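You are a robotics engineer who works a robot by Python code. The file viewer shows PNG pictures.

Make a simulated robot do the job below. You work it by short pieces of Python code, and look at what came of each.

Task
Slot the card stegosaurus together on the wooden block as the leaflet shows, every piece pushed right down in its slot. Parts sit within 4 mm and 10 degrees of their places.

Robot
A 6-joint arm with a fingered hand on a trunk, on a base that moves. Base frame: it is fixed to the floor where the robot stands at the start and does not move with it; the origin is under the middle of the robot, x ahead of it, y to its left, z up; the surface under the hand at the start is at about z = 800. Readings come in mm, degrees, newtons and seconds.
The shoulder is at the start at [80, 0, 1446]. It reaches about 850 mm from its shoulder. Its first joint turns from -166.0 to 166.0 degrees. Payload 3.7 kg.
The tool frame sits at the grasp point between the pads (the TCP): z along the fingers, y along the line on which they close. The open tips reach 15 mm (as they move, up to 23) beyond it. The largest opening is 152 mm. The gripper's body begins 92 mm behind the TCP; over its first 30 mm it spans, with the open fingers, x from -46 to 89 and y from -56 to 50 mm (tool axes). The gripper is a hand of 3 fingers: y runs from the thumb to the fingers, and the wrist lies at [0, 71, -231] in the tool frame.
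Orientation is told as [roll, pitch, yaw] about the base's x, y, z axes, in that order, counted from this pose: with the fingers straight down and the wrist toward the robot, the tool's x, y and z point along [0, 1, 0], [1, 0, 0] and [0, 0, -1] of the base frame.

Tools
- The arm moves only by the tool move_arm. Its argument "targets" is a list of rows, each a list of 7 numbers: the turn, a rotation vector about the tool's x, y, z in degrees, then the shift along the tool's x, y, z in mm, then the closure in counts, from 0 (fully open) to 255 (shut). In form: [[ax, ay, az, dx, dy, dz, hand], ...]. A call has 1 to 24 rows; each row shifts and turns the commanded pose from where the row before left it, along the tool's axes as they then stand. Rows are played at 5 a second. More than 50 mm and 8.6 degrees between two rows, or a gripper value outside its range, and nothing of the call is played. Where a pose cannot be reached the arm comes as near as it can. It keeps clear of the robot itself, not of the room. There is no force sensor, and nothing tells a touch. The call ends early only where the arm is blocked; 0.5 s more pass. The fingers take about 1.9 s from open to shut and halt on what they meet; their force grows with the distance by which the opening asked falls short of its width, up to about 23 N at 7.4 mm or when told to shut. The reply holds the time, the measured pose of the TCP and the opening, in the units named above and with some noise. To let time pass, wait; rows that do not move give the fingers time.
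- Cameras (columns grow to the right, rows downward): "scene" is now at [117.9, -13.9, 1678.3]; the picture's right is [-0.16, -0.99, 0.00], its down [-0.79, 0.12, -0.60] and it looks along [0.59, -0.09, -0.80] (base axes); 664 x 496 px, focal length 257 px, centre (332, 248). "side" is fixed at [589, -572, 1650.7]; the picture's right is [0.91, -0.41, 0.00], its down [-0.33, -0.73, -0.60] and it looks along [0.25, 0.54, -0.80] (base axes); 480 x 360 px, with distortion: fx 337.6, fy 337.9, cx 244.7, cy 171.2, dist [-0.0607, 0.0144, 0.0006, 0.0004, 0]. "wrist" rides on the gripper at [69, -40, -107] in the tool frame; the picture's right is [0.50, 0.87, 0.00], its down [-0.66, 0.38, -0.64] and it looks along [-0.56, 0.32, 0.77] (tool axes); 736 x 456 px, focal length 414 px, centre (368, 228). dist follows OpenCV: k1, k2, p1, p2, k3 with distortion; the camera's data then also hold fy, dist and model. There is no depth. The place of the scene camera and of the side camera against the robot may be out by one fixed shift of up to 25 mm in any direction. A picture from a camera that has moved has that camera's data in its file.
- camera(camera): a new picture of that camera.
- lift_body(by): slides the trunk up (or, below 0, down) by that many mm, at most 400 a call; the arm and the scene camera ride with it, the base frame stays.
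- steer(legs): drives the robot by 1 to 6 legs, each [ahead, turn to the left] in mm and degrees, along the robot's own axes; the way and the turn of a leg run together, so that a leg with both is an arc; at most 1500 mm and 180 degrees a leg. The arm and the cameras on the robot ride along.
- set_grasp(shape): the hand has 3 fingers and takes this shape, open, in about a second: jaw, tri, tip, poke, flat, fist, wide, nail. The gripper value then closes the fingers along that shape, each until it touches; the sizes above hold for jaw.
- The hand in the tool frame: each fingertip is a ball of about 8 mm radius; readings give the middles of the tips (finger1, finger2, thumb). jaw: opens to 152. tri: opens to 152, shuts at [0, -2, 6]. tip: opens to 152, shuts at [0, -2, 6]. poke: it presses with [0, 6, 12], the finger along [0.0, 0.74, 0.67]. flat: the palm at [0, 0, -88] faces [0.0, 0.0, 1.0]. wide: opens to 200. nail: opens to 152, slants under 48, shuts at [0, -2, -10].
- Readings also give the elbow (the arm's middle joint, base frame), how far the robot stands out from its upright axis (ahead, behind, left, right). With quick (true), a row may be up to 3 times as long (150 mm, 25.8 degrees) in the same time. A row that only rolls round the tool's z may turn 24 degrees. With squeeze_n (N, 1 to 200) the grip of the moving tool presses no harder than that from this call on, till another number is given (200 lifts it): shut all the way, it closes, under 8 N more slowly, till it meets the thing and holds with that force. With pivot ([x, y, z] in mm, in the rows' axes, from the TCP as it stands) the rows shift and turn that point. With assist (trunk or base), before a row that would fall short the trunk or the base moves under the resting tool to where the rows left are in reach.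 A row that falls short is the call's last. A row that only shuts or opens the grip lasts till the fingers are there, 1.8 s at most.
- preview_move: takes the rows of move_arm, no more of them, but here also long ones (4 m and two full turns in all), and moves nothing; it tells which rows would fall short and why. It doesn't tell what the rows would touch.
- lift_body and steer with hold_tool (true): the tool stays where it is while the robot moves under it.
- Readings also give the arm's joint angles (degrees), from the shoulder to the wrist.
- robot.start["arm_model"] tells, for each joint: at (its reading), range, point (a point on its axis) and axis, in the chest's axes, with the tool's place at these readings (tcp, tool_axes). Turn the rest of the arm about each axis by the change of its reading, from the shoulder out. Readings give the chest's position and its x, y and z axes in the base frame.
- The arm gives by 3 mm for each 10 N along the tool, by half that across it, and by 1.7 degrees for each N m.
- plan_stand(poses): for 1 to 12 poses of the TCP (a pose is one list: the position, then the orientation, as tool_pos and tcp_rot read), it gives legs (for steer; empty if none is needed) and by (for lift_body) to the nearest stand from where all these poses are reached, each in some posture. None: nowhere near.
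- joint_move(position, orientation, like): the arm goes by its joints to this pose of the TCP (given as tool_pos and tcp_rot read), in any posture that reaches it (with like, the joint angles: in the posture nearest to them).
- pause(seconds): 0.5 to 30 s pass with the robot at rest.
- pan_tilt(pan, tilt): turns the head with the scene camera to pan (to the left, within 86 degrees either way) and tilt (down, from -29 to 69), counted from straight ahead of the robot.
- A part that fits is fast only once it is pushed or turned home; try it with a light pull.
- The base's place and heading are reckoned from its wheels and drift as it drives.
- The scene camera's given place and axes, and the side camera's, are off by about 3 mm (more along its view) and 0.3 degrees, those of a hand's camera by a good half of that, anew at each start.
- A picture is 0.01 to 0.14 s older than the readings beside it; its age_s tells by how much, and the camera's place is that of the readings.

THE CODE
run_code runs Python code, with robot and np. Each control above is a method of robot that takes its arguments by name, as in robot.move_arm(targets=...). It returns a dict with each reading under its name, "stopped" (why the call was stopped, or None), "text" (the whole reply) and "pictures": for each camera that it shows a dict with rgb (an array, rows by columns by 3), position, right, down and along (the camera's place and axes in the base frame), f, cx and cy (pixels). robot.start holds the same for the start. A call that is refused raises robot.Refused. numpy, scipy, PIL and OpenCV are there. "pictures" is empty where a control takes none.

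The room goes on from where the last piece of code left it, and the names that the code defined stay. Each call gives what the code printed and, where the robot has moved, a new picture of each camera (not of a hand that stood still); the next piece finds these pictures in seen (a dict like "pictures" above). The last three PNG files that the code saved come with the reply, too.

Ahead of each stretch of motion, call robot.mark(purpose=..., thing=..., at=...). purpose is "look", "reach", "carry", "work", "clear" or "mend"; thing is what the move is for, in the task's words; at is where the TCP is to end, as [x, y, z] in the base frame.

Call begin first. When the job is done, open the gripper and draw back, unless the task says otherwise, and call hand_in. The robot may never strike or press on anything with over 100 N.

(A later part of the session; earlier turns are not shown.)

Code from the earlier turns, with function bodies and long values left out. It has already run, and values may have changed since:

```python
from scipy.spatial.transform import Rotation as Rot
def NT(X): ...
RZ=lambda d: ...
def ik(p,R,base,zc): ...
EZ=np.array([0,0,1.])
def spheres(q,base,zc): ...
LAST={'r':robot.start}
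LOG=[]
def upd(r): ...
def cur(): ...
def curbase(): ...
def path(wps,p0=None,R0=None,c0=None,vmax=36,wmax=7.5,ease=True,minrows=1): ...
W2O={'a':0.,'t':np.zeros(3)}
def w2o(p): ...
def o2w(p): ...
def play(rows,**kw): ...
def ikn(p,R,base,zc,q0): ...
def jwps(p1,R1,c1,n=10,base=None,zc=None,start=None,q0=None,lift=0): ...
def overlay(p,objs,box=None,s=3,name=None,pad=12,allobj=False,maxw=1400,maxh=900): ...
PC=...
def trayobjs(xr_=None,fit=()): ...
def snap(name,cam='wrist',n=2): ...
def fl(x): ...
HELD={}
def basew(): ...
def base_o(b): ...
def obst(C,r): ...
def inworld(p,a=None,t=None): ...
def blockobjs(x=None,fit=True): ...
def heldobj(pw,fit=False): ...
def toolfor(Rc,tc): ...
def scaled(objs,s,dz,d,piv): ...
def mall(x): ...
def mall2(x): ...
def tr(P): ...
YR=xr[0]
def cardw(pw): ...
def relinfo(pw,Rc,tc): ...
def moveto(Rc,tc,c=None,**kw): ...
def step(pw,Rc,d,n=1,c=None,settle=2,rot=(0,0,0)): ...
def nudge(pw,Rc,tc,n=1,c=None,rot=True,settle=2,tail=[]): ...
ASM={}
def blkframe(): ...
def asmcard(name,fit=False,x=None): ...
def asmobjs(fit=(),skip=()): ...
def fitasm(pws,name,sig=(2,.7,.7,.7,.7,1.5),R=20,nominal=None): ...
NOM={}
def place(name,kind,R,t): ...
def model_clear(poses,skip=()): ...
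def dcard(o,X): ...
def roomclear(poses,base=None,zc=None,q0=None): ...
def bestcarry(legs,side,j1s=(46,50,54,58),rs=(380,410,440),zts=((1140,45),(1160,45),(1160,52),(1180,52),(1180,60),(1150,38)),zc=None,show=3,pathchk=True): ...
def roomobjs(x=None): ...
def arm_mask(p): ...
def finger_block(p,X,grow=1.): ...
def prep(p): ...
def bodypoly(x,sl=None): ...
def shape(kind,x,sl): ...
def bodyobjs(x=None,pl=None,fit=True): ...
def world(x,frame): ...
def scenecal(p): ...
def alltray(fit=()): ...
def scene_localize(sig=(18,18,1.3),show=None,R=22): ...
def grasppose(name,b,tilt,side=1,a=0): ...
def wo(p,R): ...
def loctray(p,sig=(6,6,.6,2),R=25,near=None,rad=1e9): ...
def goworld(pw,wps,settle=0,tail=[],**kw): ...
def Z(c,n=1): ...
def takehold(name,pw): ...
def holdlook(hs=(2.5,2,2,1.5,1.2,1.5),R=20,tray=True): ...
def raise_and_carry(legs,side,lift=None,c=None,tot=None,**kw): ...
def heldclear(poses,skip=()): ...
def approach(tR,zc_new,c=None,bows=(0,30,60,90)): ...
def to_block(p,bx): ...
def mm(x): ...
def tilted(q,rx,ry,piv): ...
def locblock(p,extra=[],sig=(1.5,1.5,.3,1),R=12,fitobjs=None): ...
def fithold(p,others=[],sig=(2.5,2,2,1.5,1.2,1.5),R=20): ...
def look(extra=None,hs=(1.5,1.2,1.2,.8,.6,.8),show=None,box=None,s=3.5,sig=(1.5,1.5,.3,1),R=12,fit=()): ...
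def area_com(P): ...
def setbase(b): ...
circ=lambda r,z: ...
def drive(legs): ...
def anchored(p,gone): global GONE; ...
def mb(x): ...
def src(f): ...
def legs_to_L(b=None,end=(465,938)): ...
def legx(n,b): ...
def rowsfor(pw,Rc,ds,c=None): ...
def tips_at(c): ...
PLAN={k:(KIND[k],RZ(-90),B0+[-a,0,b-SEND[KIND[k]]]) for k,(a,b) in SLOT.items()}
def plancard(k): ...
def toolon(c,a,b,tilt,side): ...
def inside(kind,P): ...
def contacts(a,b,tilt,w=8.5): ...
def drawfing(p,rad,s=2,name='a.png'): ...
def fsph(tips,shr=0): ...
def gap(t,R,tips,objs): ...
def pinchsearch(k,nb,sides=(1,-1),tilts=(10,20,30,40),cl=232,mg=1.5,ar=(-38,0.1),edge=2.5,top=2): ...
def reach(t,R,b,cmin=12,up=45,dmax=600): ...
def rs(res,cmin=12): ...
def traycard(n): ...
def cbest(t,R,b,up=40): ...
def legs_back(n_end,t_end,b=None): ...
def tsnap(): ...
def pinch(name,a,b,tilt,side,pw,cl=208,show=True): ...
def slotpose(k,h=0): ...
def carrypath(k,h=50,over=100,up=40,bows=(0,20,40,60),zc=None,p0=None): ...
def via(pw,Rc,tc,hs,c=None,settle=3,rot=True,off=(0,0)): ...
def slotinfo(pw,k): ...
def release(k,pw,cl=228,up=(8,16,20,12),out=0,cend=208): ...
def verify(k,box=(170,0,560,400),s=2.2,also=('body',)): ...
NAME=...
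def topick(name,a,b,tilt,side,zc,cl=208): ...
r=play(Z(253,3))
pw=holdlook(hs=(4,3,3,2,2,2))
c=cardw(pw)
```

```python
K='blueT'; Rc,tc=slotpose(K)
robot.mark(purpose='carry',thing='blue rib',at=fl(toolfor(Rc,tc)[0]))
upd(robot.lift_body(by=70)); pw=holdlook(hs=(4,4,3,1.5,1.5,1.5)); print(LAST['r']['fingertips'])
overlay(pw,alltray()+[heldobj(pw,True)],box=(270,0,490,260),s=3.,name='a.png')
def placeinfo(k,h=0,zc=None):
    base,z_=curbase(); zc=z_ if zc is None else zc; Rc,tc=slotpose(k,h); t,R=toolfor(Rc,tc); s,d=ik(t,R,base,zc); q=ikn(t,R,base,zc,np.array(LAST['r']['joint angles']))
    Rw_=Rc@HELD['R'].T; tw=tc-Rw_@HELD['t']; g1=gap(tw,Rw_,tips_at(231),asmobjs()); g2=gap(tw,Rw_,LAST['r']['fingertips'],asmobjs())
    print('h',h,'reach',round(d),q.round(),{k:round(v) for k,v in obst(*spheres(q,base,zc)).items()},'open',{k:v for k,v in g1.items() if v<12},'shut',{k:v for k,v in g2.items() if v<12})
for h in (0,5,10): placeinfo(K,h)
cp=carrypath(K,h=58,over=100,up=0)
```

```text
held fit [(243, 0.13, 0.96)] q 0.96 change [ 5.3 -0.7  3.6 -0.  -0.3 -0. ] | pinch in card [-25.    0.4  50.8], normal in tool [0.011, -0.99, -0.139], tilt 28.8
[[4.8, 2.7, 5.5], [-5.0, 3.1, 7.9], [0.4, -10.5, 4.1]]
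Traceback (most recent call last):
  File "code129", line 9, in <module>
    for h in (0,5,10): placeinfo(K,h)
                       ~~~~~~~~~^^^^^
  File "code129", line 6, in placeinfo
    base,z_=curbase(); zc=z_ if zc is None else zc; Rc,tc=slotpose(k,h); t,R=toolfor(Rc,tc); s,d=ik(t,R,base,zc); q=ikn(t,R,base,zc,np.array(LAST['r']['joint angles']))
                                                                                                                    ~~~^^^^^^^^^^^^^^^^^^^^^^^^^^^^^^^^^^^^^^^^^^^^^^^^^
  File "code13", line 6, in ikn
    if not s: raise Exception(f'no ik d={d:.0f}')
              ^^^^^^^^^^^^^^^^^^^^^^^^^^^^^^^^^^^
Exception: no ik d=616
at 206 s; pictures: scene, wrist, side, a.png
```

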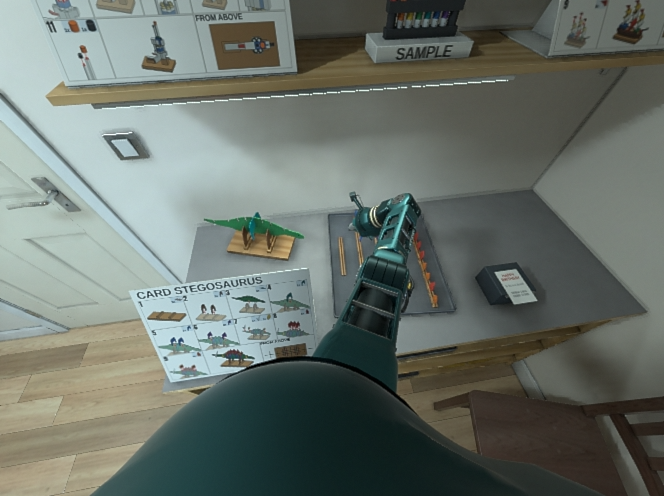

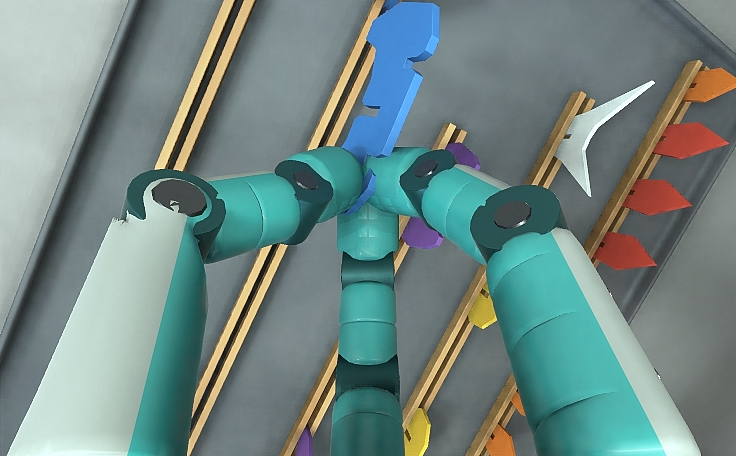

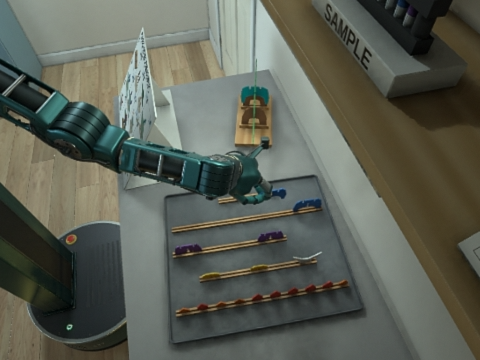

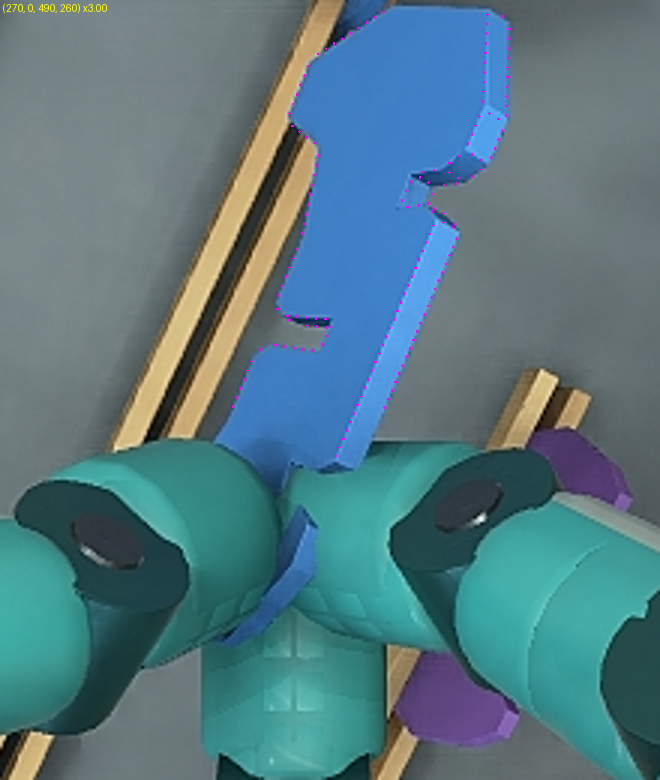

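```python
def heldreach(k,h,b,up=0,dmax=603):
    Rc,tc=slotpose(k,h); R=Rc@HELD['R'].T; t=tc-R@HELD['t']; return reach(t,R,b,up=up,dmax=dmax)
b=basew(); print(b)
for bb in [b,b+[0,0,8],b+[0,0,15],b+[3,0,20],b+[0,40,0],b+[0,80,0]]:
    for h in (0,8):
        r=heldreach(K,h,bb); print(bb,h,[(x[1],round(x[2]),round(x[0])) for x in r[-4:]])
```

```text
[156.9 163.7   0.3]
[156.9 163.7   0.3] 0 [(1300, 593, 15), (1310, 596, 23), (1320, 599, 31), (1330, 601, 41)]
[156.9 163.7   0.3] 8 [(1310, 594, 24), (1320, 596, 32), (1330, 599, 41), (1340, 602, 51)]
[156.9 163.7   8.3] 0 [(1310, 593, 18), (1320, 596, 26), (1330, 599, 35), (1340, 602, 45)]
[156.9 163.7   8.3] 8 [(1320, 594, 27), (1330, 596, 36), (1340, 599, 45), (1350, 602, 55)]
[156.9 163.7  15.3] 0 [(1310, 592, 17), (1320, 595, 25), (1330, 598, 33), (1340, 601, 43)]
[156.9 163.7  15.3] 8 [(1320, 593, 26), (1330, 595, 34), (1340, 598, 43), (1350, 601, 53)]
[159.9 163.7  20.3] 0 [(1320, 592, 21), (1330, 595, 29), (1340, 598, 38), (1350, 601, 48)]
[159.9 163.7  20.3] 8 [(1330, 593, 30), (1340, 596, 38), (1350, 599, 47), (1360, 602, 58)]
[156.9 203.7   0.3] 0 [(1340, 593, 29), (1350, 596, 38), (1360, 599, 47), (1370, 603, 59)]
[156.9 203.7   0.3] 8 [(1340, 590, 30), (1350, 593, 38), (1360, 597, 47), (1370, 600, 57)]
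[156.9 243.7   0.3] 0 [(1370, 594, 42), (1380, 598, 52), (1390, 602, 63), (1390, 602, 63)]
[156.9 243.7   0.3] 8 [(1380, 595, 51), (1390, 598, 61), (1400, 602, 73), (1400, 602, 73)]
at 206 s; pictures: none, as the robot has not moved
```

```python
cp=carrypath(K,h=62,over=105,up=0)
placeinfo(K,0,zc=1325); placeinfo(K,6,zc=1325)
c0=[c for c in cp if c[0]>35 and c[3]['held']>15][0]
play(c0[2]+Z(253,2))
pw=look(fit=('all',),sig=(5,5,.5,3),hs=(2.5,3,2.5,1,1,1),R=20,show='a.png',box=(200,0,560,400),s=2.2); m,r=slotinfo(pw,K); print(basew())
```

```text
0 {'leaf': 64, 'wall': 89, 'shelf': 76, 'handle': 350, 'model': 41, 'held': 17, 'd': 597} 13
20 {'leaf': 68, 'wall': 89, 'shelf': 76, 'handle': 350, 'model': 41, 'held': 28, 'd': 597} 13
40 {'leaf': 69, 'wall': 89, 'shelf': 71, 'handle': 350, 'model': 41, 'held': 34, 'd': 597} 13
60 {'leaf': 71, 'wall': 89, 'shelf': 58, 'handle': 350, 'model': 41, 'held': 41, 'd': 597} 13
h 0 reach 600 [-19.  60.   0.  31.  13. -51. 115.] {'leaf': 36, 'wall': 110, 'shelf': 176, 'handle': 350} open {'body': 2.1, 'teal': 3.9} shut {'body': 7.5, 'teal': 6.1}
h 6 reach 598 [-19.  59.   0.  33.  12. -53. 115.] {'leaf': 36, 'wall': 110, 'shelf': 171, 'handle': 350} open {'body': 2.9, 'teal': 4.3} shut {'body': 8.7, 'teal': 6.7}
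block fit [(951, 0.23, 0.97)] shift [-2.3 -4.6  0.1  3.   0.1 -0.2]
held fit [(248, 0.14, 0.96)] q 0.96 change [ 1.7  0.4  0.8  0.2 -0.3 -0.3] | pinch in card [-25.2   0.7  51. ], normal in tool [0.014, -0.985, -0.171], tilt 29.2
blueT at slot (along,across,height) [ 0.9  2.3 57.5] rot [1.6 0.4 0.7]
[158.3 169.5   0.3]
at 210 s; pictures: scene, wrist, side, a.png
```

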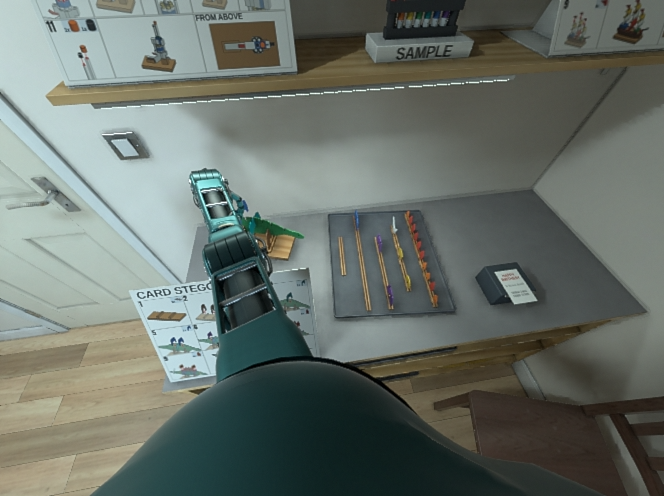

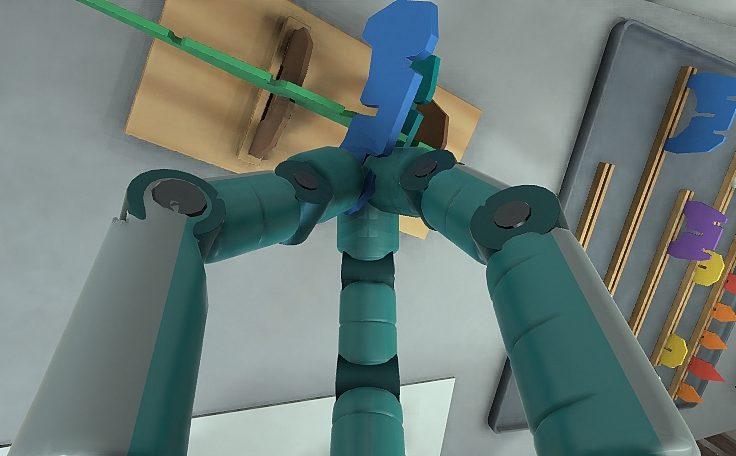

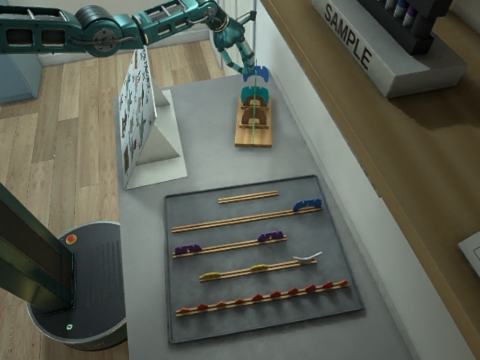

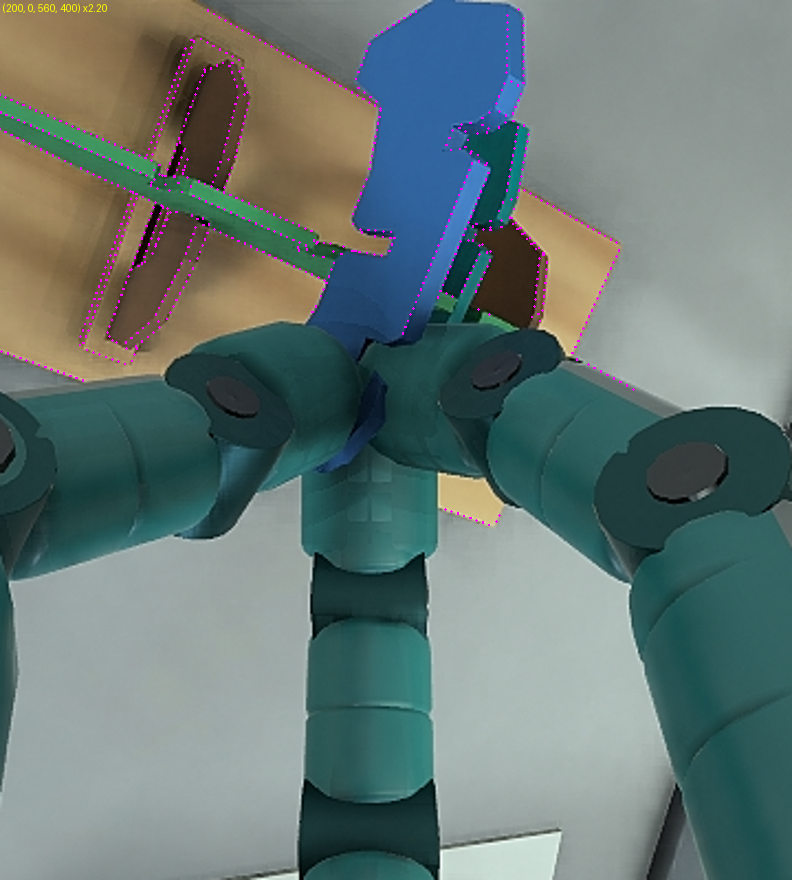

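```python
fitasm([pw],'body',sig=(1,.3,.3,1.5,.4,.3),R=6)
zc=curbase()[1]; placeinfo(K,57); placeinfo(K,2,zc=zc-55)
Rc,tc=slotpose(K); via(pw,Rc,tc,[57],settle=1); upd(robot.lift_body(by=-32))
pw=look(fit=('all',),hs=(1.5,1.5,1.2,.8,.6,.8),show='a.png',box=(270,0,500,260),s=3.4); m,r=slotinfo(pw,K)
```

```text
coarse [0.95] fit [(434, 0.16, 0.98)]
body change [ 0.   0.   0.  -0.1  0.  -0. ] sd [0.  0.2 0.  0.2 0.  0.3] -> at [-0.3  0.4 53.4] rot [ 0.1 -0.1 -0.1] off [0.  0.2 0.3]
h 57 reach 597 [-20.  59.   0.  34.  10. -54. 117.] {'leaf': 83, 'wall': 109, 'shelf': 121, 'handle': 346} open {} shut {}
h 2 reach 597 [-20.  59.   0.  34.  10. -54. 117.] {'leaf': 29, 'wall': 109, 'shelf': 174, 'handle': 346} open {'body': 3.1, 'teal': 4.8} shut {'body': 8.4, 'teal': 7.0}
block fit [(1045, 0.21, 0.96)] shift [-1.   2.3  0.   0.3  0.  -0.1]
held fit [(244, 0.13, 0.98)] q 0.98 change [ 0.  -0.1 -0.  -0.   0.1  0.2] | pinch in card [-25.2   0.6  50.9], normal in tool [0.015, -0.985, -0.171], tilt 29.2
blueT at slot (along,across,height) [-0.1  0.4 25.5] rot [ 0.2  0.1 -0.2]
at 211 s; pictures: scene, wrist, side, a.png
```

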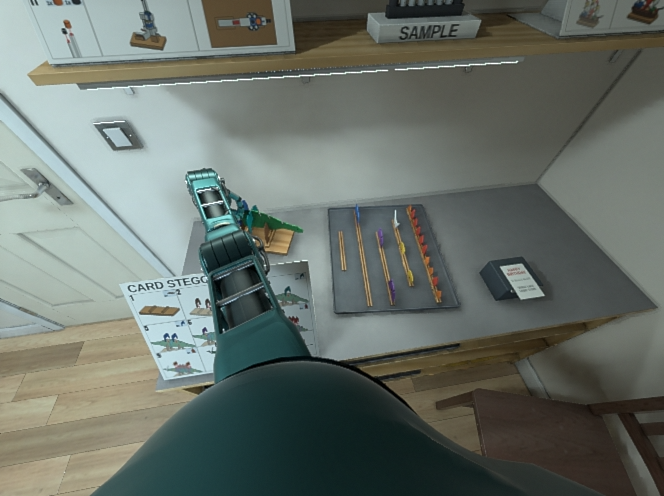

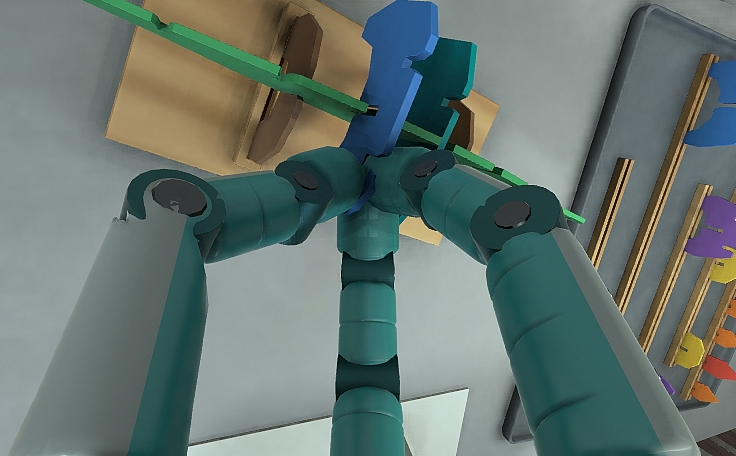

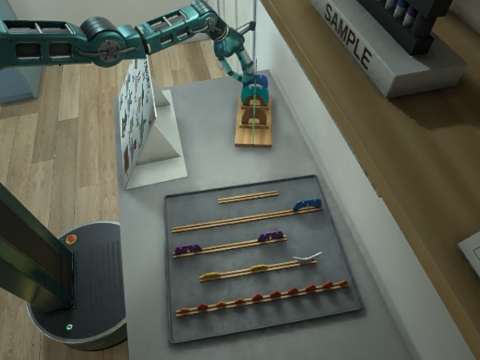

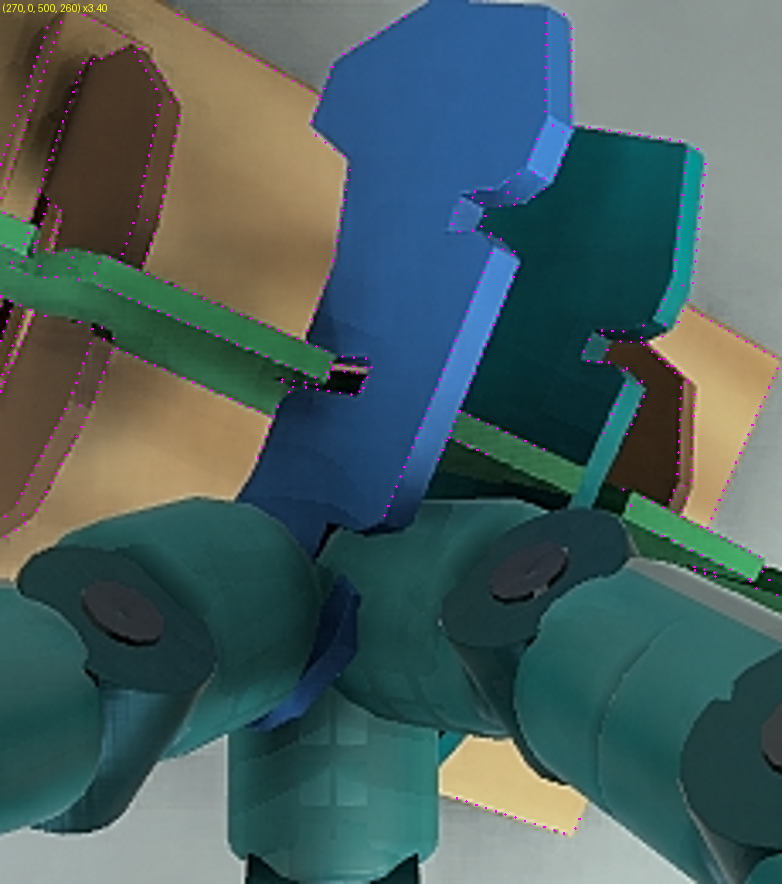

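```python
upd(robot.lift_body(by=-17))
pw=look(fit=('all',),hs=(1.5,1.5,1.2,.8,.6,.8)); m,r=slotinfo(pw,K)
assert m[2]<11 and np.abs(m[:2]).max()<1.2 and np.abs(r).max()<2
robot.mark(purpose='work',thing='blue rib',at=fl(toolfor(Rc,tc)[0]))
play(rowsfor(pw,Rc,[(-m[0]*.6,-m[1]*.6,-3),(0,0,-3),(0,0,-(m[2]-6+0.4))])+Z(253,3))
pw=look(fit=('all',),hs=(1.5,1.5,1.2,.8,.6,.8),show='a.png',box=(270,0,500,260),s=3.4); m,r=slotinfo(pw,K)
print(gap(*pw['tool'],tips_at(231),asmobjs()))
```

```text
block fit [(1168, 0.24, 0.96)] shift [ 2.7 -0.6 -0.1 -1.7  0.2 -0. ]
held fit [(224, 0.15, 0.96)] q 0.96 change [-0.1 -0.   0.  -0.1  0.2  0.4] | pinch in card [-25.1   0.5  50.5], normal in tool [0.014, -0.985, -0.17], tilt 29.2
blueT at slot (along,across,height) [0.1 0.4 9.2] rot [ 0.3  0.2 -0.2]
block fit [(1237, 0.28, 0.96)] shift [-2.1  0.2  0.1  0.3 -0.1 -0.2]
held fit [(224, 0.15, 0.96)] q 0.96 change [ 0.3 -1.6  0.2  0.1 -0.1  0. ] | pinch in card [-25.1   0.6  50.4], normal in tool [0.013, -0.984, -0.176], tilt 27.6
blueT at slot (along,across,height) [ 0.1 -0.1  0.6] rot [ 0.4 -1.8 -0. ]
{'legT': 23.2, 'legH': 62.7, 'body': 2.9, 'teal': 4.4}
at 214 s; pictures: scene, wrist, side, a.png
```

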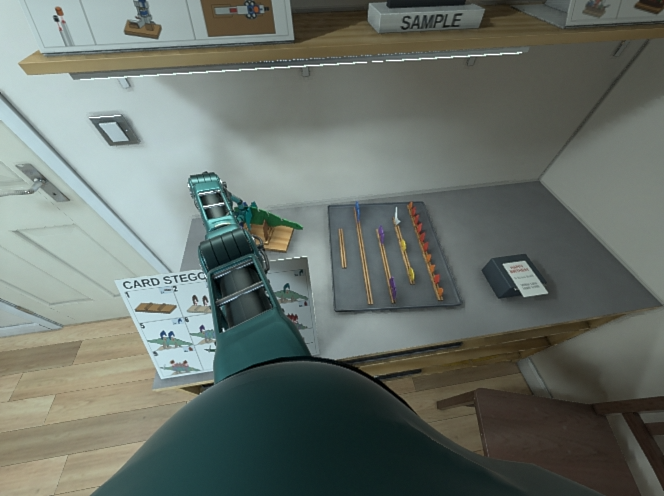

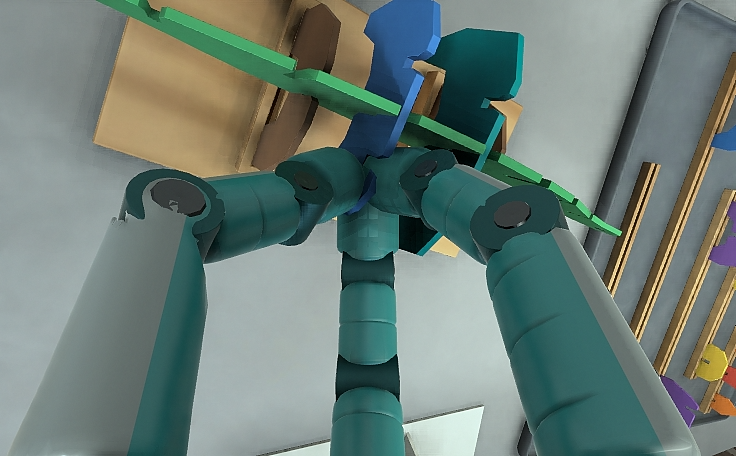

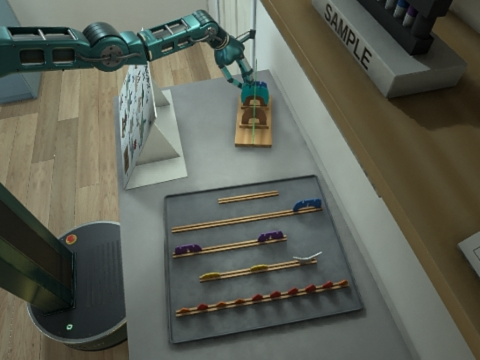

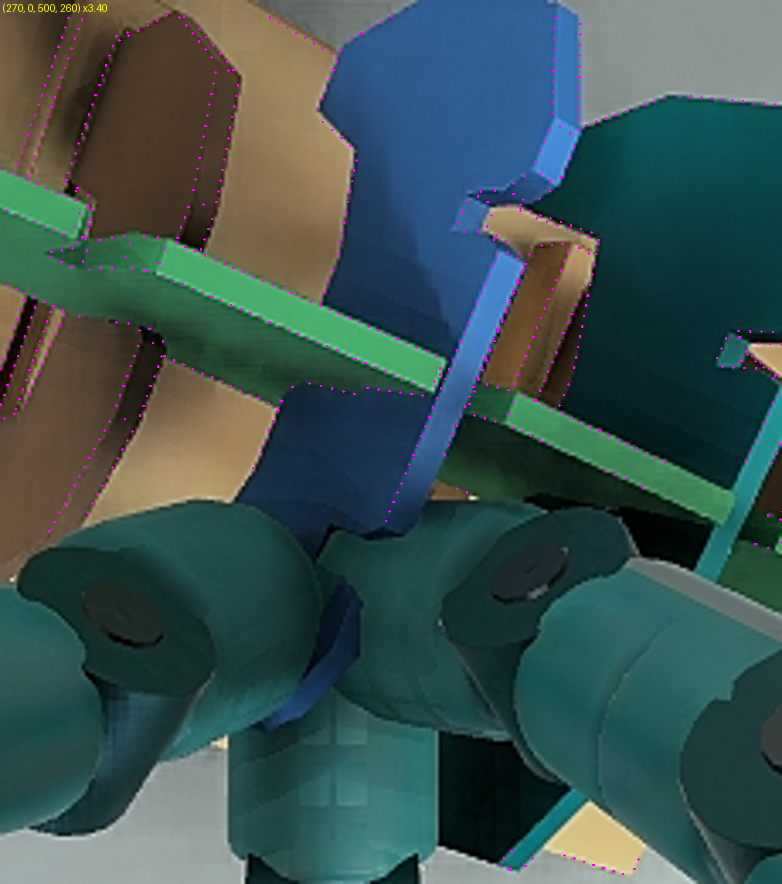

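```python
def release(k,pw,cl=230,lift=55,arm=False,cend=208):
    Rc,tc=slotpose(k); robot.mark(purpose='clear',thing=NAME[PLAN[k][0]],at=fl(cur()[0]+EZ*lift))
    play(Z(240)+Z(cl)+Z(cl)); print('open',LAST['r']['fingertips'])
    Rb,tb=blkframe(); ASM[k]=(PLAN[k][0],Rb.T@Rc,Rb.T@(tc-tb)); NOM[k]=PLAN[k][1:]; HELD.clear()
    tp=np.array(LAST['r']['fingertips']); assert tp[2,1]<-13.5 and tp[:2,1].min()>5.5,'not open'
    if arm:
        rows=[]
        for i,u in enumerate(np.array([.15,.3,.35,.2])*lift): rows+=rowsfor(pw,Rc,[(0,0,u)],c=cl if i<3 else cend)
        play(rows+Z(cend,2))
    else: upd(robot.lift_body(by=lift))
release(K,pw); pw=verify(K,also=('body','teal'))
```

```text
open [[14.4, 8.3, 5.6], [-14.3, 7.8, 6.1], [0.0, -14.9, 5.7]]
block fit [(997, 0.27, 0.93)] shift [ 1.1 -0.8 -0.2  0.3  0.  -0.2]
coarse [0.97] fit [(182, 0.12, 0.98)]
blueT change [ 0.4 -0.3 -0.9  0.   0.  -0.1] sd [0.1 0.2 0.1 0.2 0.1 0.5] -> at [29.7  0.3 68.1] rot [ 0.2 -0.3 -1. ] off [ 0.1  0.1 -0.1]
coarse [0.96] fit [(426, 0.14, 0.98)]
body change [ 0.1 -0.1  0.   0.1  0.1  0. ] sd [0.  0.2 0.  0.2 0.  0.3] -> at [-0.3  0.2 53.4] rot [ 0.2 -0.2 -0. ] off [-0.   0.   0.3]
coarse [0.98] fit [(164, 0.13, 0.97)]
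teal change [ 0.1 -0.   0.   0.1  0.2 -0. ] sd [0.1 0.1 0.1 0.1 0.1 0.3] -> at [ 0.1  0.5 65.1] rot [ 0.3  0.  -1.8] off [ 0.4  0.3 -0.5]
at 217 s; pictures: scene, wrist, side, a.png
```

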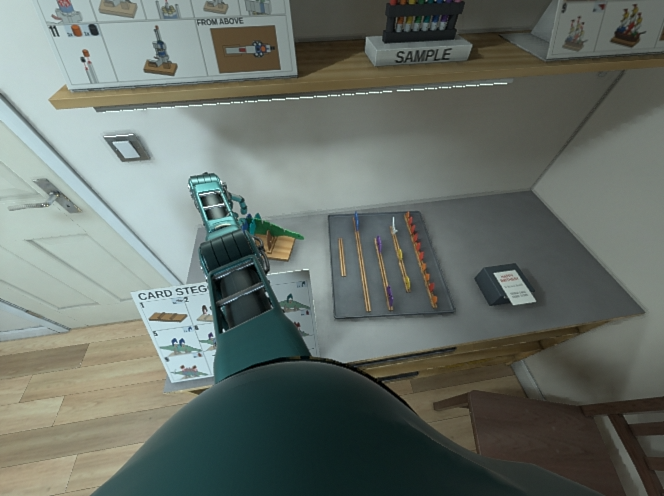

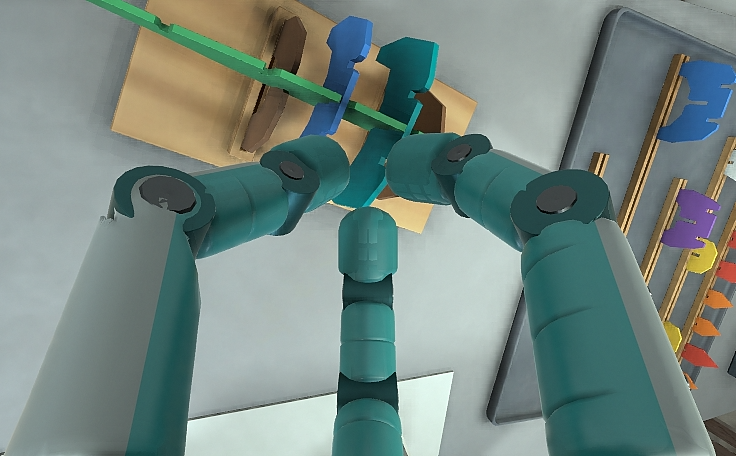

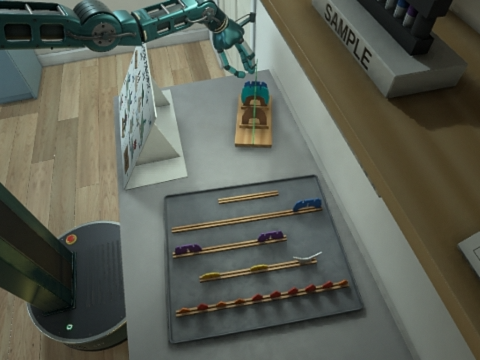

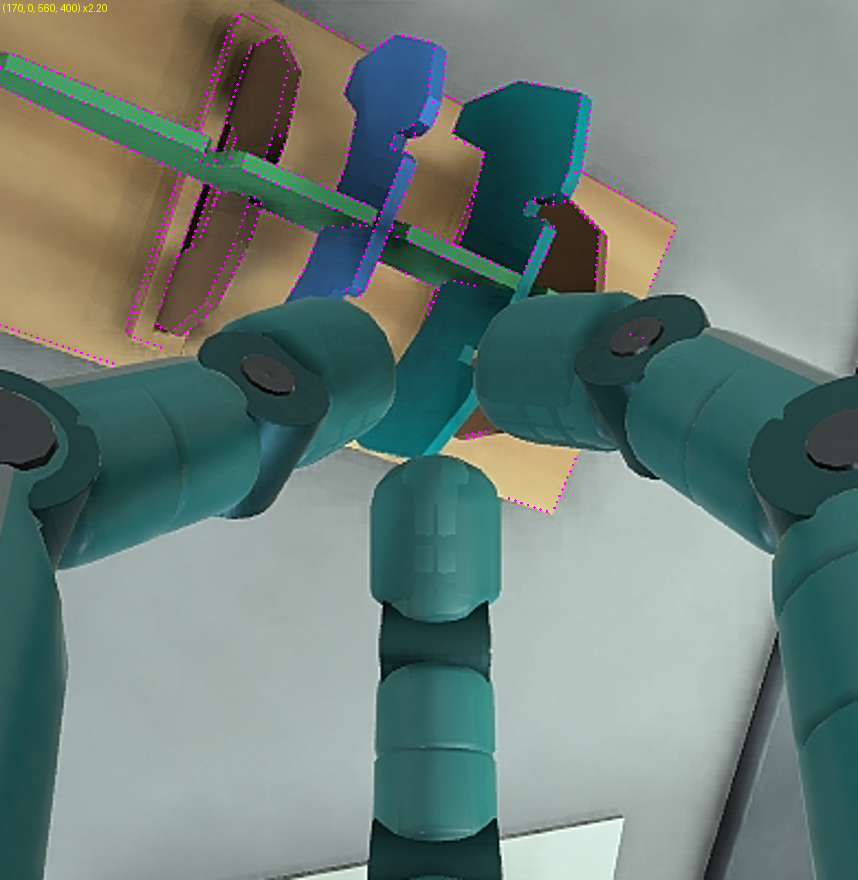

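```python
b=basew(); b[:2]=[157,164]
for bb in [b,b+[0,0,-15],b+[0,0,-25],b+[0,-60,0],b+[0,-60,-12]]:
    s=''
    for tl in (30,34,38,41,44):
        g,R=toolon(traycard('blue2'),-26,51,tl,-1); d=min(ik(*wo(g,R),base_o(bb),zc)[1] for zc in range(1000,1100,10))
        t,R=toolon(plancard('blueH'),-26,50,tl+3,-1); r=reach(t+EZ*8,R,bb,up=0,dmax=601)
        s+=f' | {tl}: d{d:.0f} '+rs(r,20)
    print(bb,s)
```

```text
[157.  164.    0.5]  | 30: d635 c66@1460(1390-1460 m54) | 34: d622 c58@1470(1400-1470 m55) | 38: d610 c43@1470(1430-1470 m49) | 41: d601 c34@1470(1450-1470 m43) | 44: d593 c23@1470(1470-1470 m34)
[157.  164.  -14.5]  | 30: d629 c58@1440(1380-1440 m53) | 34: d615 c50@1450(1400-1450 m51) | 38: d603 c42@1460(1420-1460 m48) | 41: d594 c33@1460(1440-1460 m42) | 44: d585 c23@1460(1460-1460 m33)
[157.  164.  -24.5]  | 30: d627 c58@1430(1370-1430 m51) | 34: d614 c50@1440(1390-1440 m50) | 38: d601 c42@1450(1410-1450 m47) | 41: d592 c32@1450(1430-1450 m41) | 44: d584 c22@1450(1450-1450 m32)
[157.  104.    0.5]  | 30: d611 c59@1430(1370-1430 m51) | 34: d597 c51@1440(1390-1440 m49) | 38: d584 c38@1440(1410-1440 m46) | 41: d575 c34@1450(1430-1450 m40) | 44: d567 c24@1450(1450-1450 m30)
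[157.  104.  -11.5]  | 30: d606 c59@1420(1360-1420 m49) | 34: d593 c51@1430(1380-1430 m48) | 38: d580 c37@1430(1400-1430 m45) | 41: d571 c33@1440(1420-1440 m39) | 44: d562 c23@1440(1440-1440 m29)
at 217 s; pictures: none, as the robot has not moved
```

```python
def closefully(n=4):
    for i in range(n):
        tp=np.array(LAST['r']['fingertips'])
        if tp[2,1]>-12.2 and np.abs(tp[:2,0]).mean()<7.6: break
        play(Z(253,3))
def pinch(name,a,b,tilt,side,pw,cl=208,show=True):
    c=traycard(name); g,R=toolon(c,a,b,tilt,side); others=[o for o in trayobjs() if getattr(o,'name',None)!=name]
    for i,o in enumerate(others): o.name=getattr(o,'name',None) or 'rail%d'%i
    gp=gap(g,R,tips_at(cl),others); k=min(gp,key=gp.get); print('nearest',k,gp[k]); assert gp[k]>2
    t0=pw['tool'][0]; mid=g+(t0-g)*0.5; mid=mid-c.R[:,1]*((mid-g)@c.R[:,1])
    goworld(pw,[(mid,R,cl),(g,R,cl)],vmax=20,settle=2)
    pw=loctray(tsnap(),sig=(2,2,.3,2),R=10); t0,R0=pw['tool']; e=R0.T@(g-t0); print('err',e,Rot.from_matrix(R0.T@R).as_rotvec(degrees=True))
    assert np.abs(e).max()<5
    pq=dict(pw); pq['tool']=(g,R0); takehold(name,pq)
    play([[0,0,0]+fl(e)+[218]]+Z(253)+Z(253,2)); print(LAST['r']['fingertips']); closefully(2)
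    pw=holdlook(hs=(3,2.5,2.5,1.5,1.5,1.5)); print(LAST['r']['fingertips'])
    if show: overlay(pw,alltray()+[heldobj(pw,True)],box=(250,0,510,300),s=3,name='a.png')
    return pw
W2O_block=(W2O['a'],W2O['t'].copy()); setbase([157,164,0.3]); W2O['t'][2]=-1.5
pw=topick('blue2',-26,51.5,42.5,-1,1060)
```

```text
reach at pinch 597
approach {'leaf': 100, 'wall': 63, 'shelf': -16, 'handle': 369, 'model': 36} bow 0 end [ 29.  74.   0.  41.  52. -91.  64.] {'leaf': 82, 'wall': 119, 'shelf': 256, 'handle': 777}
Traceback (most recent call last):
  File "code136", line 20, in <module>
    pw=topick('blue2',-26,51.5,42.5,-1,1060)
  File "code126", line 4, in topick
    dz=approach(wo(hov,R),zc if abs(zc-z0)>4 else z0,c=cl)
  File "code75", line 16, in approach
    if best[0]<12 or min(w2.values())<12: raise Exception('no clear approach')
                                          ^^^^^^^^^^^^^^^^^^^^^^^^^^^^^^^^^^^^
Exception: no clear approach
at 217 s; pictures: none, as the robot has not moved
```

```python
def topick(name,a,b,tilt,side,zc,cl=208,back=0):
    g,R=toolon(traycard(name),a,b,tilt,side); robot.mark(purpose='reach',thing=NAME[PC[name][0]],at=fl(w2o(g)))
    hov=g+EZ*38-R[:,2]*10; base,z0=curbase(); print('reach at pinch',round(ik(*wo(g,R),base,zc)[1]))
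    pre=hov-RZ(YR)@[back,0,0]+EZ*(20 if back else 0)
    dz=approach(wo(pre,R),zc if abs(zc-z0)>4 else z0,c=cl)
    if abs(dz)>1: upd(robot.lift_body(by=-dz))
    else: play(Z(cl,2))
    pw=loctray(tsnap(),sig=(4,4,.5,2.5),R=15); print('hover err',pw['tool'][0]-pre)
    if back:
        goworld(pw,[(hov,R,cl)],vmax=35,settle=2); pw=loctray(tsnap(),sig=(3,3,.4,2.5),R=12); print('hover err',pw['tool'][0]-hov)
    return pw
pw=topick('blue2',-26,51.5,42.5,-1,1060,back=90)
overlay(pw,alltray(('all','rails')),box=(0,0,736,456),s=1.3,name='b.png')
pw=pinch('blue2',-26,51.5,42.5,-1,pw)
```

```text
reach at pinch 597
approach {'leaf': 95, 'wall': 75, 'shelf': -23, 'handle': 370, 'model': 37} bow 0 end [  33.   60.    0.   80.   58. -108.   83.] {'leaf': 86, 'wall': 208, 'shelf': 273, 'handle': 784}
Traceback (most recent call last):
  File "code137", line 12, in <module>
    pw=topick('blue2',-26,51.5,42.5,-1,1060,back=90)
  File "code137", line 5, in topick
    dz=approach(wo(pre,R),zc if abs(zc-z0)>4 else z0,c=cl)
  File "code75", line 16, in approach
    if best[0]<12 or min(w2.values())<12: raise Exception('no clear approach')
                                          ^^^^^^^^^^^^^^^^^^^^^^^^^^^^^^^^^^^^
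Exception: no clear approach
at 217 s; pictures: none, as the robot has not moved
```

```python
g,R=toolon(traycard('blue2'),-26,51.5,42.5,-1); hov=g+EZ*38-R[:,2]*10; base,z0=curbase(); dz=z0-1065
for back,tl in [(130,55),(160,55),(160,65),(190,60)]:
    Rp=toolon(traycard('blue2'),-26,51.5,tl,-1)[1]; pre=hov-RZ(YR)@[back,0,0]+EZ*10
    for lf in (0,-40,-80):
        try:
            poses,rows=path(jwps(*wo(pre+EZ*dz,Rp),208,n=8,lift=lf),vmax=45); q=ikn(*wo(pre,Rp),base,1065,np.array(LAST['r']['joint angles']))
            print(back,tl,lf,roomclear(poses),model_clear(poses).min().round(),len(rows),q.round(),{k:round(v) for k,v in obst(*spheres(q,base,1065)).items()})
        except Exception as ex: print(back,tl,lf,ex)
```

```text
130 55 0 {'leaf': 71, 'wall': 81, 'shelf': 14, 'handle': 371} 35.0 13 [  37.   45.    0.  100.   64. -104.   80.] {'leaf': 87, 'wall': 248, 'shelf': 314, 'handle': 792}
130 55 -40 {'leaf': 67, 'wall': 82, 'shelf': 28, 'handle': 373} 30.0 13 [  37.   45.    0.  100.   64. -104.   80.] {'leaf': 87, 'wall': 248, 'shelf': 314, 'handle': 792}
130 55 -80 {'leaf': 59, 'wall': 81, 'shelf': 38, 'handle': 372} 20.0 14 [  37.   45.    0.  100.   64. -104.   80.] {'leaf': 87, 'wall': 248, 'shelf': 314, 'handle': 792}
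160 55 0 {'leaf': 69, 'wall': 83, 'shelf': 20, 'handle': 373} 35.0 13 [  39.   43.    0.  107.   67. -107.   83.] {'leaf': 90, 'wall': 278, 'shelf': 323, 'handle': 799}
160 55 -40 {'leaf': 65, 'wall': 83, 'shelf': 41, 'handle': 374} 30.0 13 [  39.   43.    0.  107.   67. -107.   83.] {'leaf': 90, 'wall': 278, 'shelf': 323, 'handle': 799}
160 55 -80 {'leaf': 57, 'wall': 83, 'shelf': 55, 'handle': 373} 20.0 14 [  39.   43.    0.  107.   67. -107.   83.] {'leaf': 90, 'wall': 278, 'shelf': 323, 'handle': 799}
160 65 0 {'leaf': 64, 'wall': 85, 'shelf': 35, 'handle': 373} 34.0 13 [ 40.  36.   0. 111.  69. -99.  74.] {'leaf': 82, 'wall': 278, 'shelf': 341, 'handle': 800}
160 65 -40 {'leaf': 59, 'wall': 85, 'shelf': 56, 'handle': 372} 29.0 14 [ 40.  36.   0. 111.  69. -99.  74.] {'leaf': 82, 'wall': 278, 'shelf': 341, 'handle': 800}
160 65 -80 {'leaf': 48, 'wall': 85, 'shelf': 73, 'handle': 373} 17.0 14 [ 40.  36.   0. 111.  69. -99.  74.] {'leaf': 82, 'wall': 278, 'shelf': 341, 'handle': 800}
190 60 0 {'leaf': 64, 'wall': 84, 'shelf': 34, 'handle': 372} 34.0 14 [  42.   37.    0.  116.   71. -106.   82.] {'leaf': 90, 'wall': 308, 'shelf': 343, 'handle': 807}
190 60 -40 {'leaf': 62, 'wall': 85, 'shelf': 55, 'handle': 373} 30.0 14 [  42.   37.    0.  116.   71. -106.   82.] {'leaf': 90, 'wall': 308, 'shelf': 343, 'handle': 807}
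190 60 -80 {'leaf': 49, 'wall': 85, 'shelf': 73, 'handle': 374} 19.0 14 [  42.   37.    0.  116.   71. -106.   82.] {'leaf': 90, 'wall': 308, 'shelf': 343, 'handle': 807}
at 217 s; pictures: none, as the robot has not moved
```

```python
Rp=toolon(traycard('blue2'),-26,51.5,55,-1)[1]; pre=hov-RZ(YR)@[160,0,0]+EZ*10
poses,rows=path(jwps(*wo(pre+EZ*dz,Rp),208,n=8,lift=-40),vmax=45)
robot.mark(purpose='reach',thing='blue rib',at=fl(w2o(g)))
play(rows); upd(robot.lift_body(by=-dz))
pw=loctray(tsnap(),sig=(4,4,.5,2.5),R=15); print(pw['tool'][0]-pre)
goworld(pw,[(hov,R,208)],vmax=38,settle=2); pw=loctray(tsnap(),sig=(3,3,.4,2.5),R=12); print('hover err',pw['tool'][0]-hov)
overlay(pw,alltray(('all','rails')),box=(0,0,736,456),s=1.3,name='b.png'); print(ik(*wo(g,R),*curbase())[1])
```

```text
STOPPED: the arm was blocked; the commanded pose is now the measured one
coarse [0.97] fit [(1567, 0.13, 0.94)]
tray shift [1.  1.5 0.1 0.4] sd [0.1 0.  0.  0. ] base [158.  163.8   0.2] dz -1.1
[ 0.8 -1.2  6.6]
coarse [0.95] fit [(914, 0.15, 0.96)]
tray shift [-1.  -1.9 -0.1 -0.9] sd [0.1 0.  0.  0. ] base [158.5 164.6   0.3] dz -2.0
hover err [ 0.1  0.4 -1.7]
597.2863076749568
at 226 s; pictures: scene, wrist, side, b.png
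```

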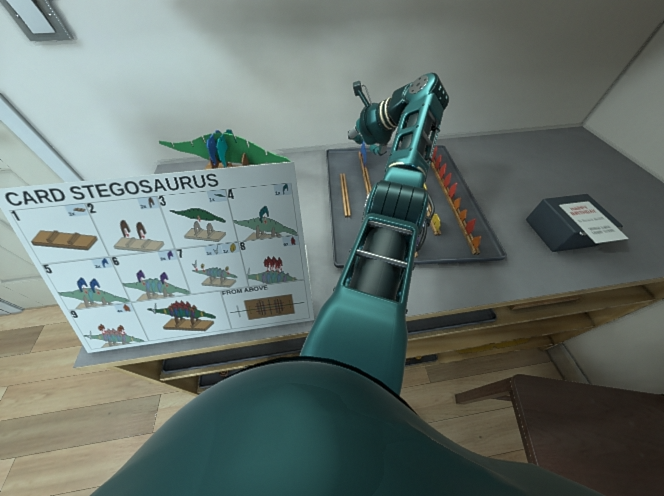

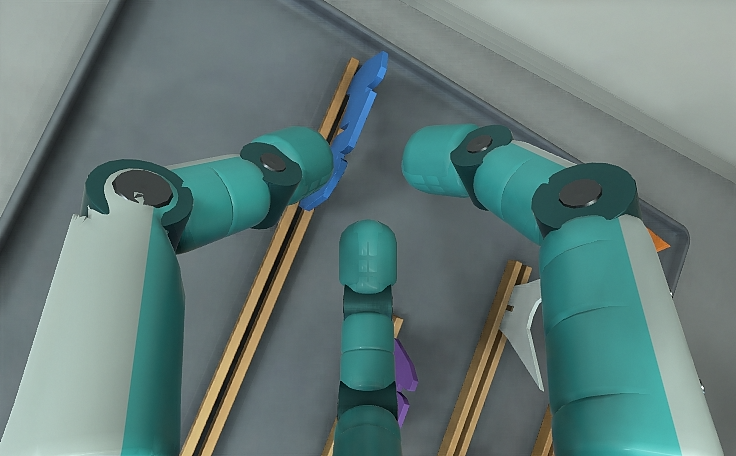

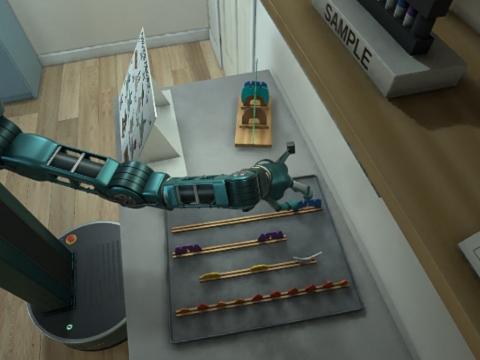

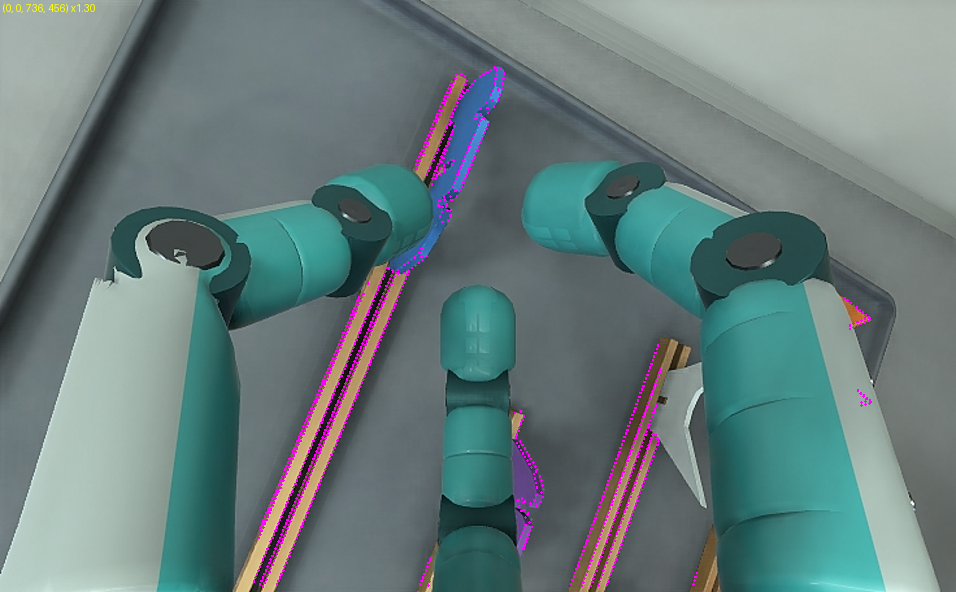

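```python
for l in LOG[-3:]: print(l['t'],l['stopped'],l['joint angles'],'elbow',NT(o2w(l['elbow'])).round(),'chest',l['chest position'],l['trunk travel left (down, up)'])
q=np.array(LOG[-2]['joint angles']); base,zc=curbase(); C,r=spheres(q,base,LOG[-2]['chest position'][2]); N=NT(o2w(C))
dtab=np.linalg.norm(N-np.clip(N,[440,-950,0],[1060,597,802]),axis=1)-r; i=np.argsort(dtab)[:4]; print(N[i].round(),r[i],dtab[i].round(1))
_obst=obst
def obst(C,r):
    out=_obst(C,r); N=NT(o2w(C)); m=r>30
    out['table']=(np.linalg.norm(N-np.clip(N,[440,-950,0],[1060,597,804]),axis=1)-r)[m].min()-10
    return out
print(obst(*spheres(np.array(LAST['r']['joint angles']),base,zc)))
p=scenecal(snap('sx','scene')); overlay(inworld(p),roomobjs()+blockobjs()+alltray(('all','rails'))+asmobjs(('all',)),box=(0,100,664,400),s=2,name='a.png')
```

```text
219.7 None [38.7, 42.8, 0.0, 107.4, 67.0, -106.8, 83.3] elbow [ 438.    5. 1158.] chest [167.4, 168.0, 1381.5] [-742.0, 98.0]
224.1 the arm was blocked; the commanded pose is now the measured one [38.6, 42.6, 0.0, 107.0, 66.7, -106.6, 82.9] elbow [438.   7. 851.] chest [168.6, 168.1, 1075.0] [-434.0, 406.0]
225.7 None [28.2, 73.1, 0.0, 39.2, 52.1, -90.2, 62.5] elbow [ 538.    8. 1011.] chest [168.7, 168.0, 1075.1] [-434.0, 406.0]
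[[465. -14. 835.]
 [465. -14. 835.]
 [440.   6. 850.]
 [440.   5. 859.]] [58 48 62 58] [-24.9 -14.9 -14.4  -1.1]
{'leaf': np.float64(82.3864283242711), 'wall': np.float64(114.57216199095433), 'shelf': np.float64(253.54771596905283), 'handle': np.float64(772.8317634251916), 'table': np.float64(108.48254720738271)}
at 226 s; pictures: a.png
```

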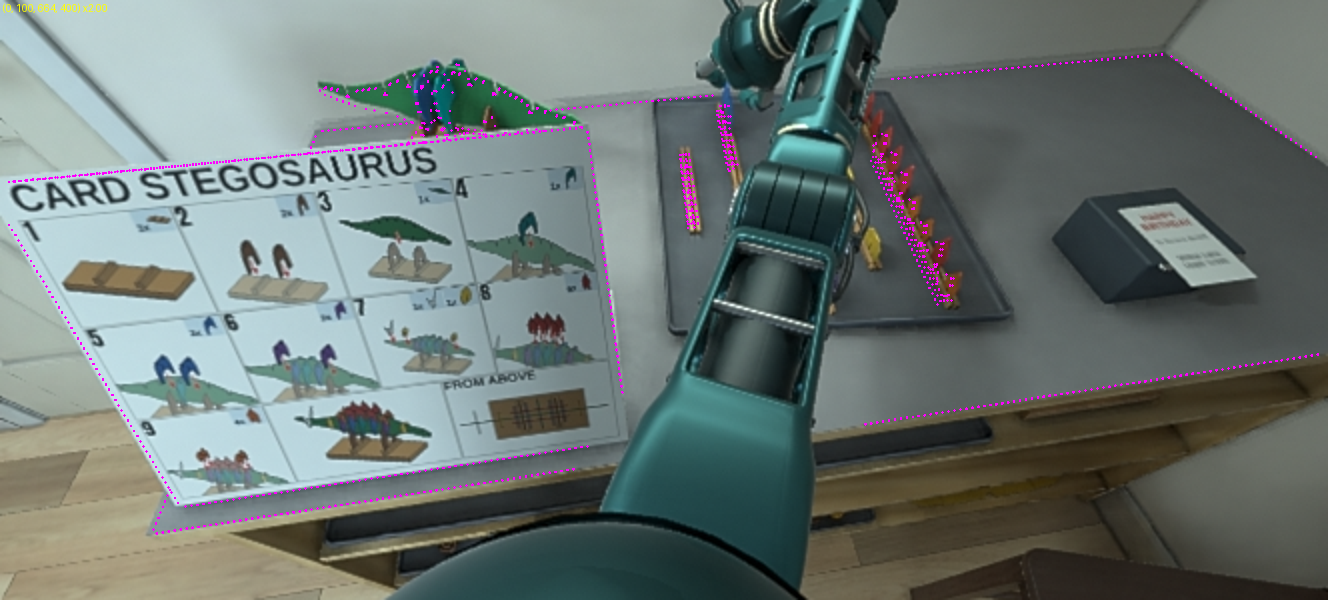

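```python
MISHAP=['elbow touched the table front edge during a trunk descent (t=224 s), call stopped as blocked; nothing moved']
pw=pinch('blue2',-26,51.5,42.5,-1,pw)
```

```text
nearest rail1 22.9
coarse [0.88] fit [(1172, 0.18, 0.87)]
tray shift [ 1.   0.9 -0.  -0.2] sd [0. 0. 0. 0.] base [157.7 163.5   0.3] dz -2.2
err [-0.5 -0.6  1.3] [-0.  -0.4  0.1]
[[5.6, 3.2, 5.1], [-4.4, 2.5, 4.4], [0.1, -10.8, 6.3]]
held fit [(227, 0.15, 0.97)] q 0.97 change [ 1.1 -1.   0.   0.6 -0.8 -0.1] | pinch in card [-26.6   0.9  51.7], normal in tool [0.014, -1.0, -0.014], tilt 41.9
[[5.6, 3.2, 5.1], [-4.4, 2.5, 4.4], [0.1, -10.8, 6.3]]
at 229 s; pictures: scene, wrist, side, a.png
```

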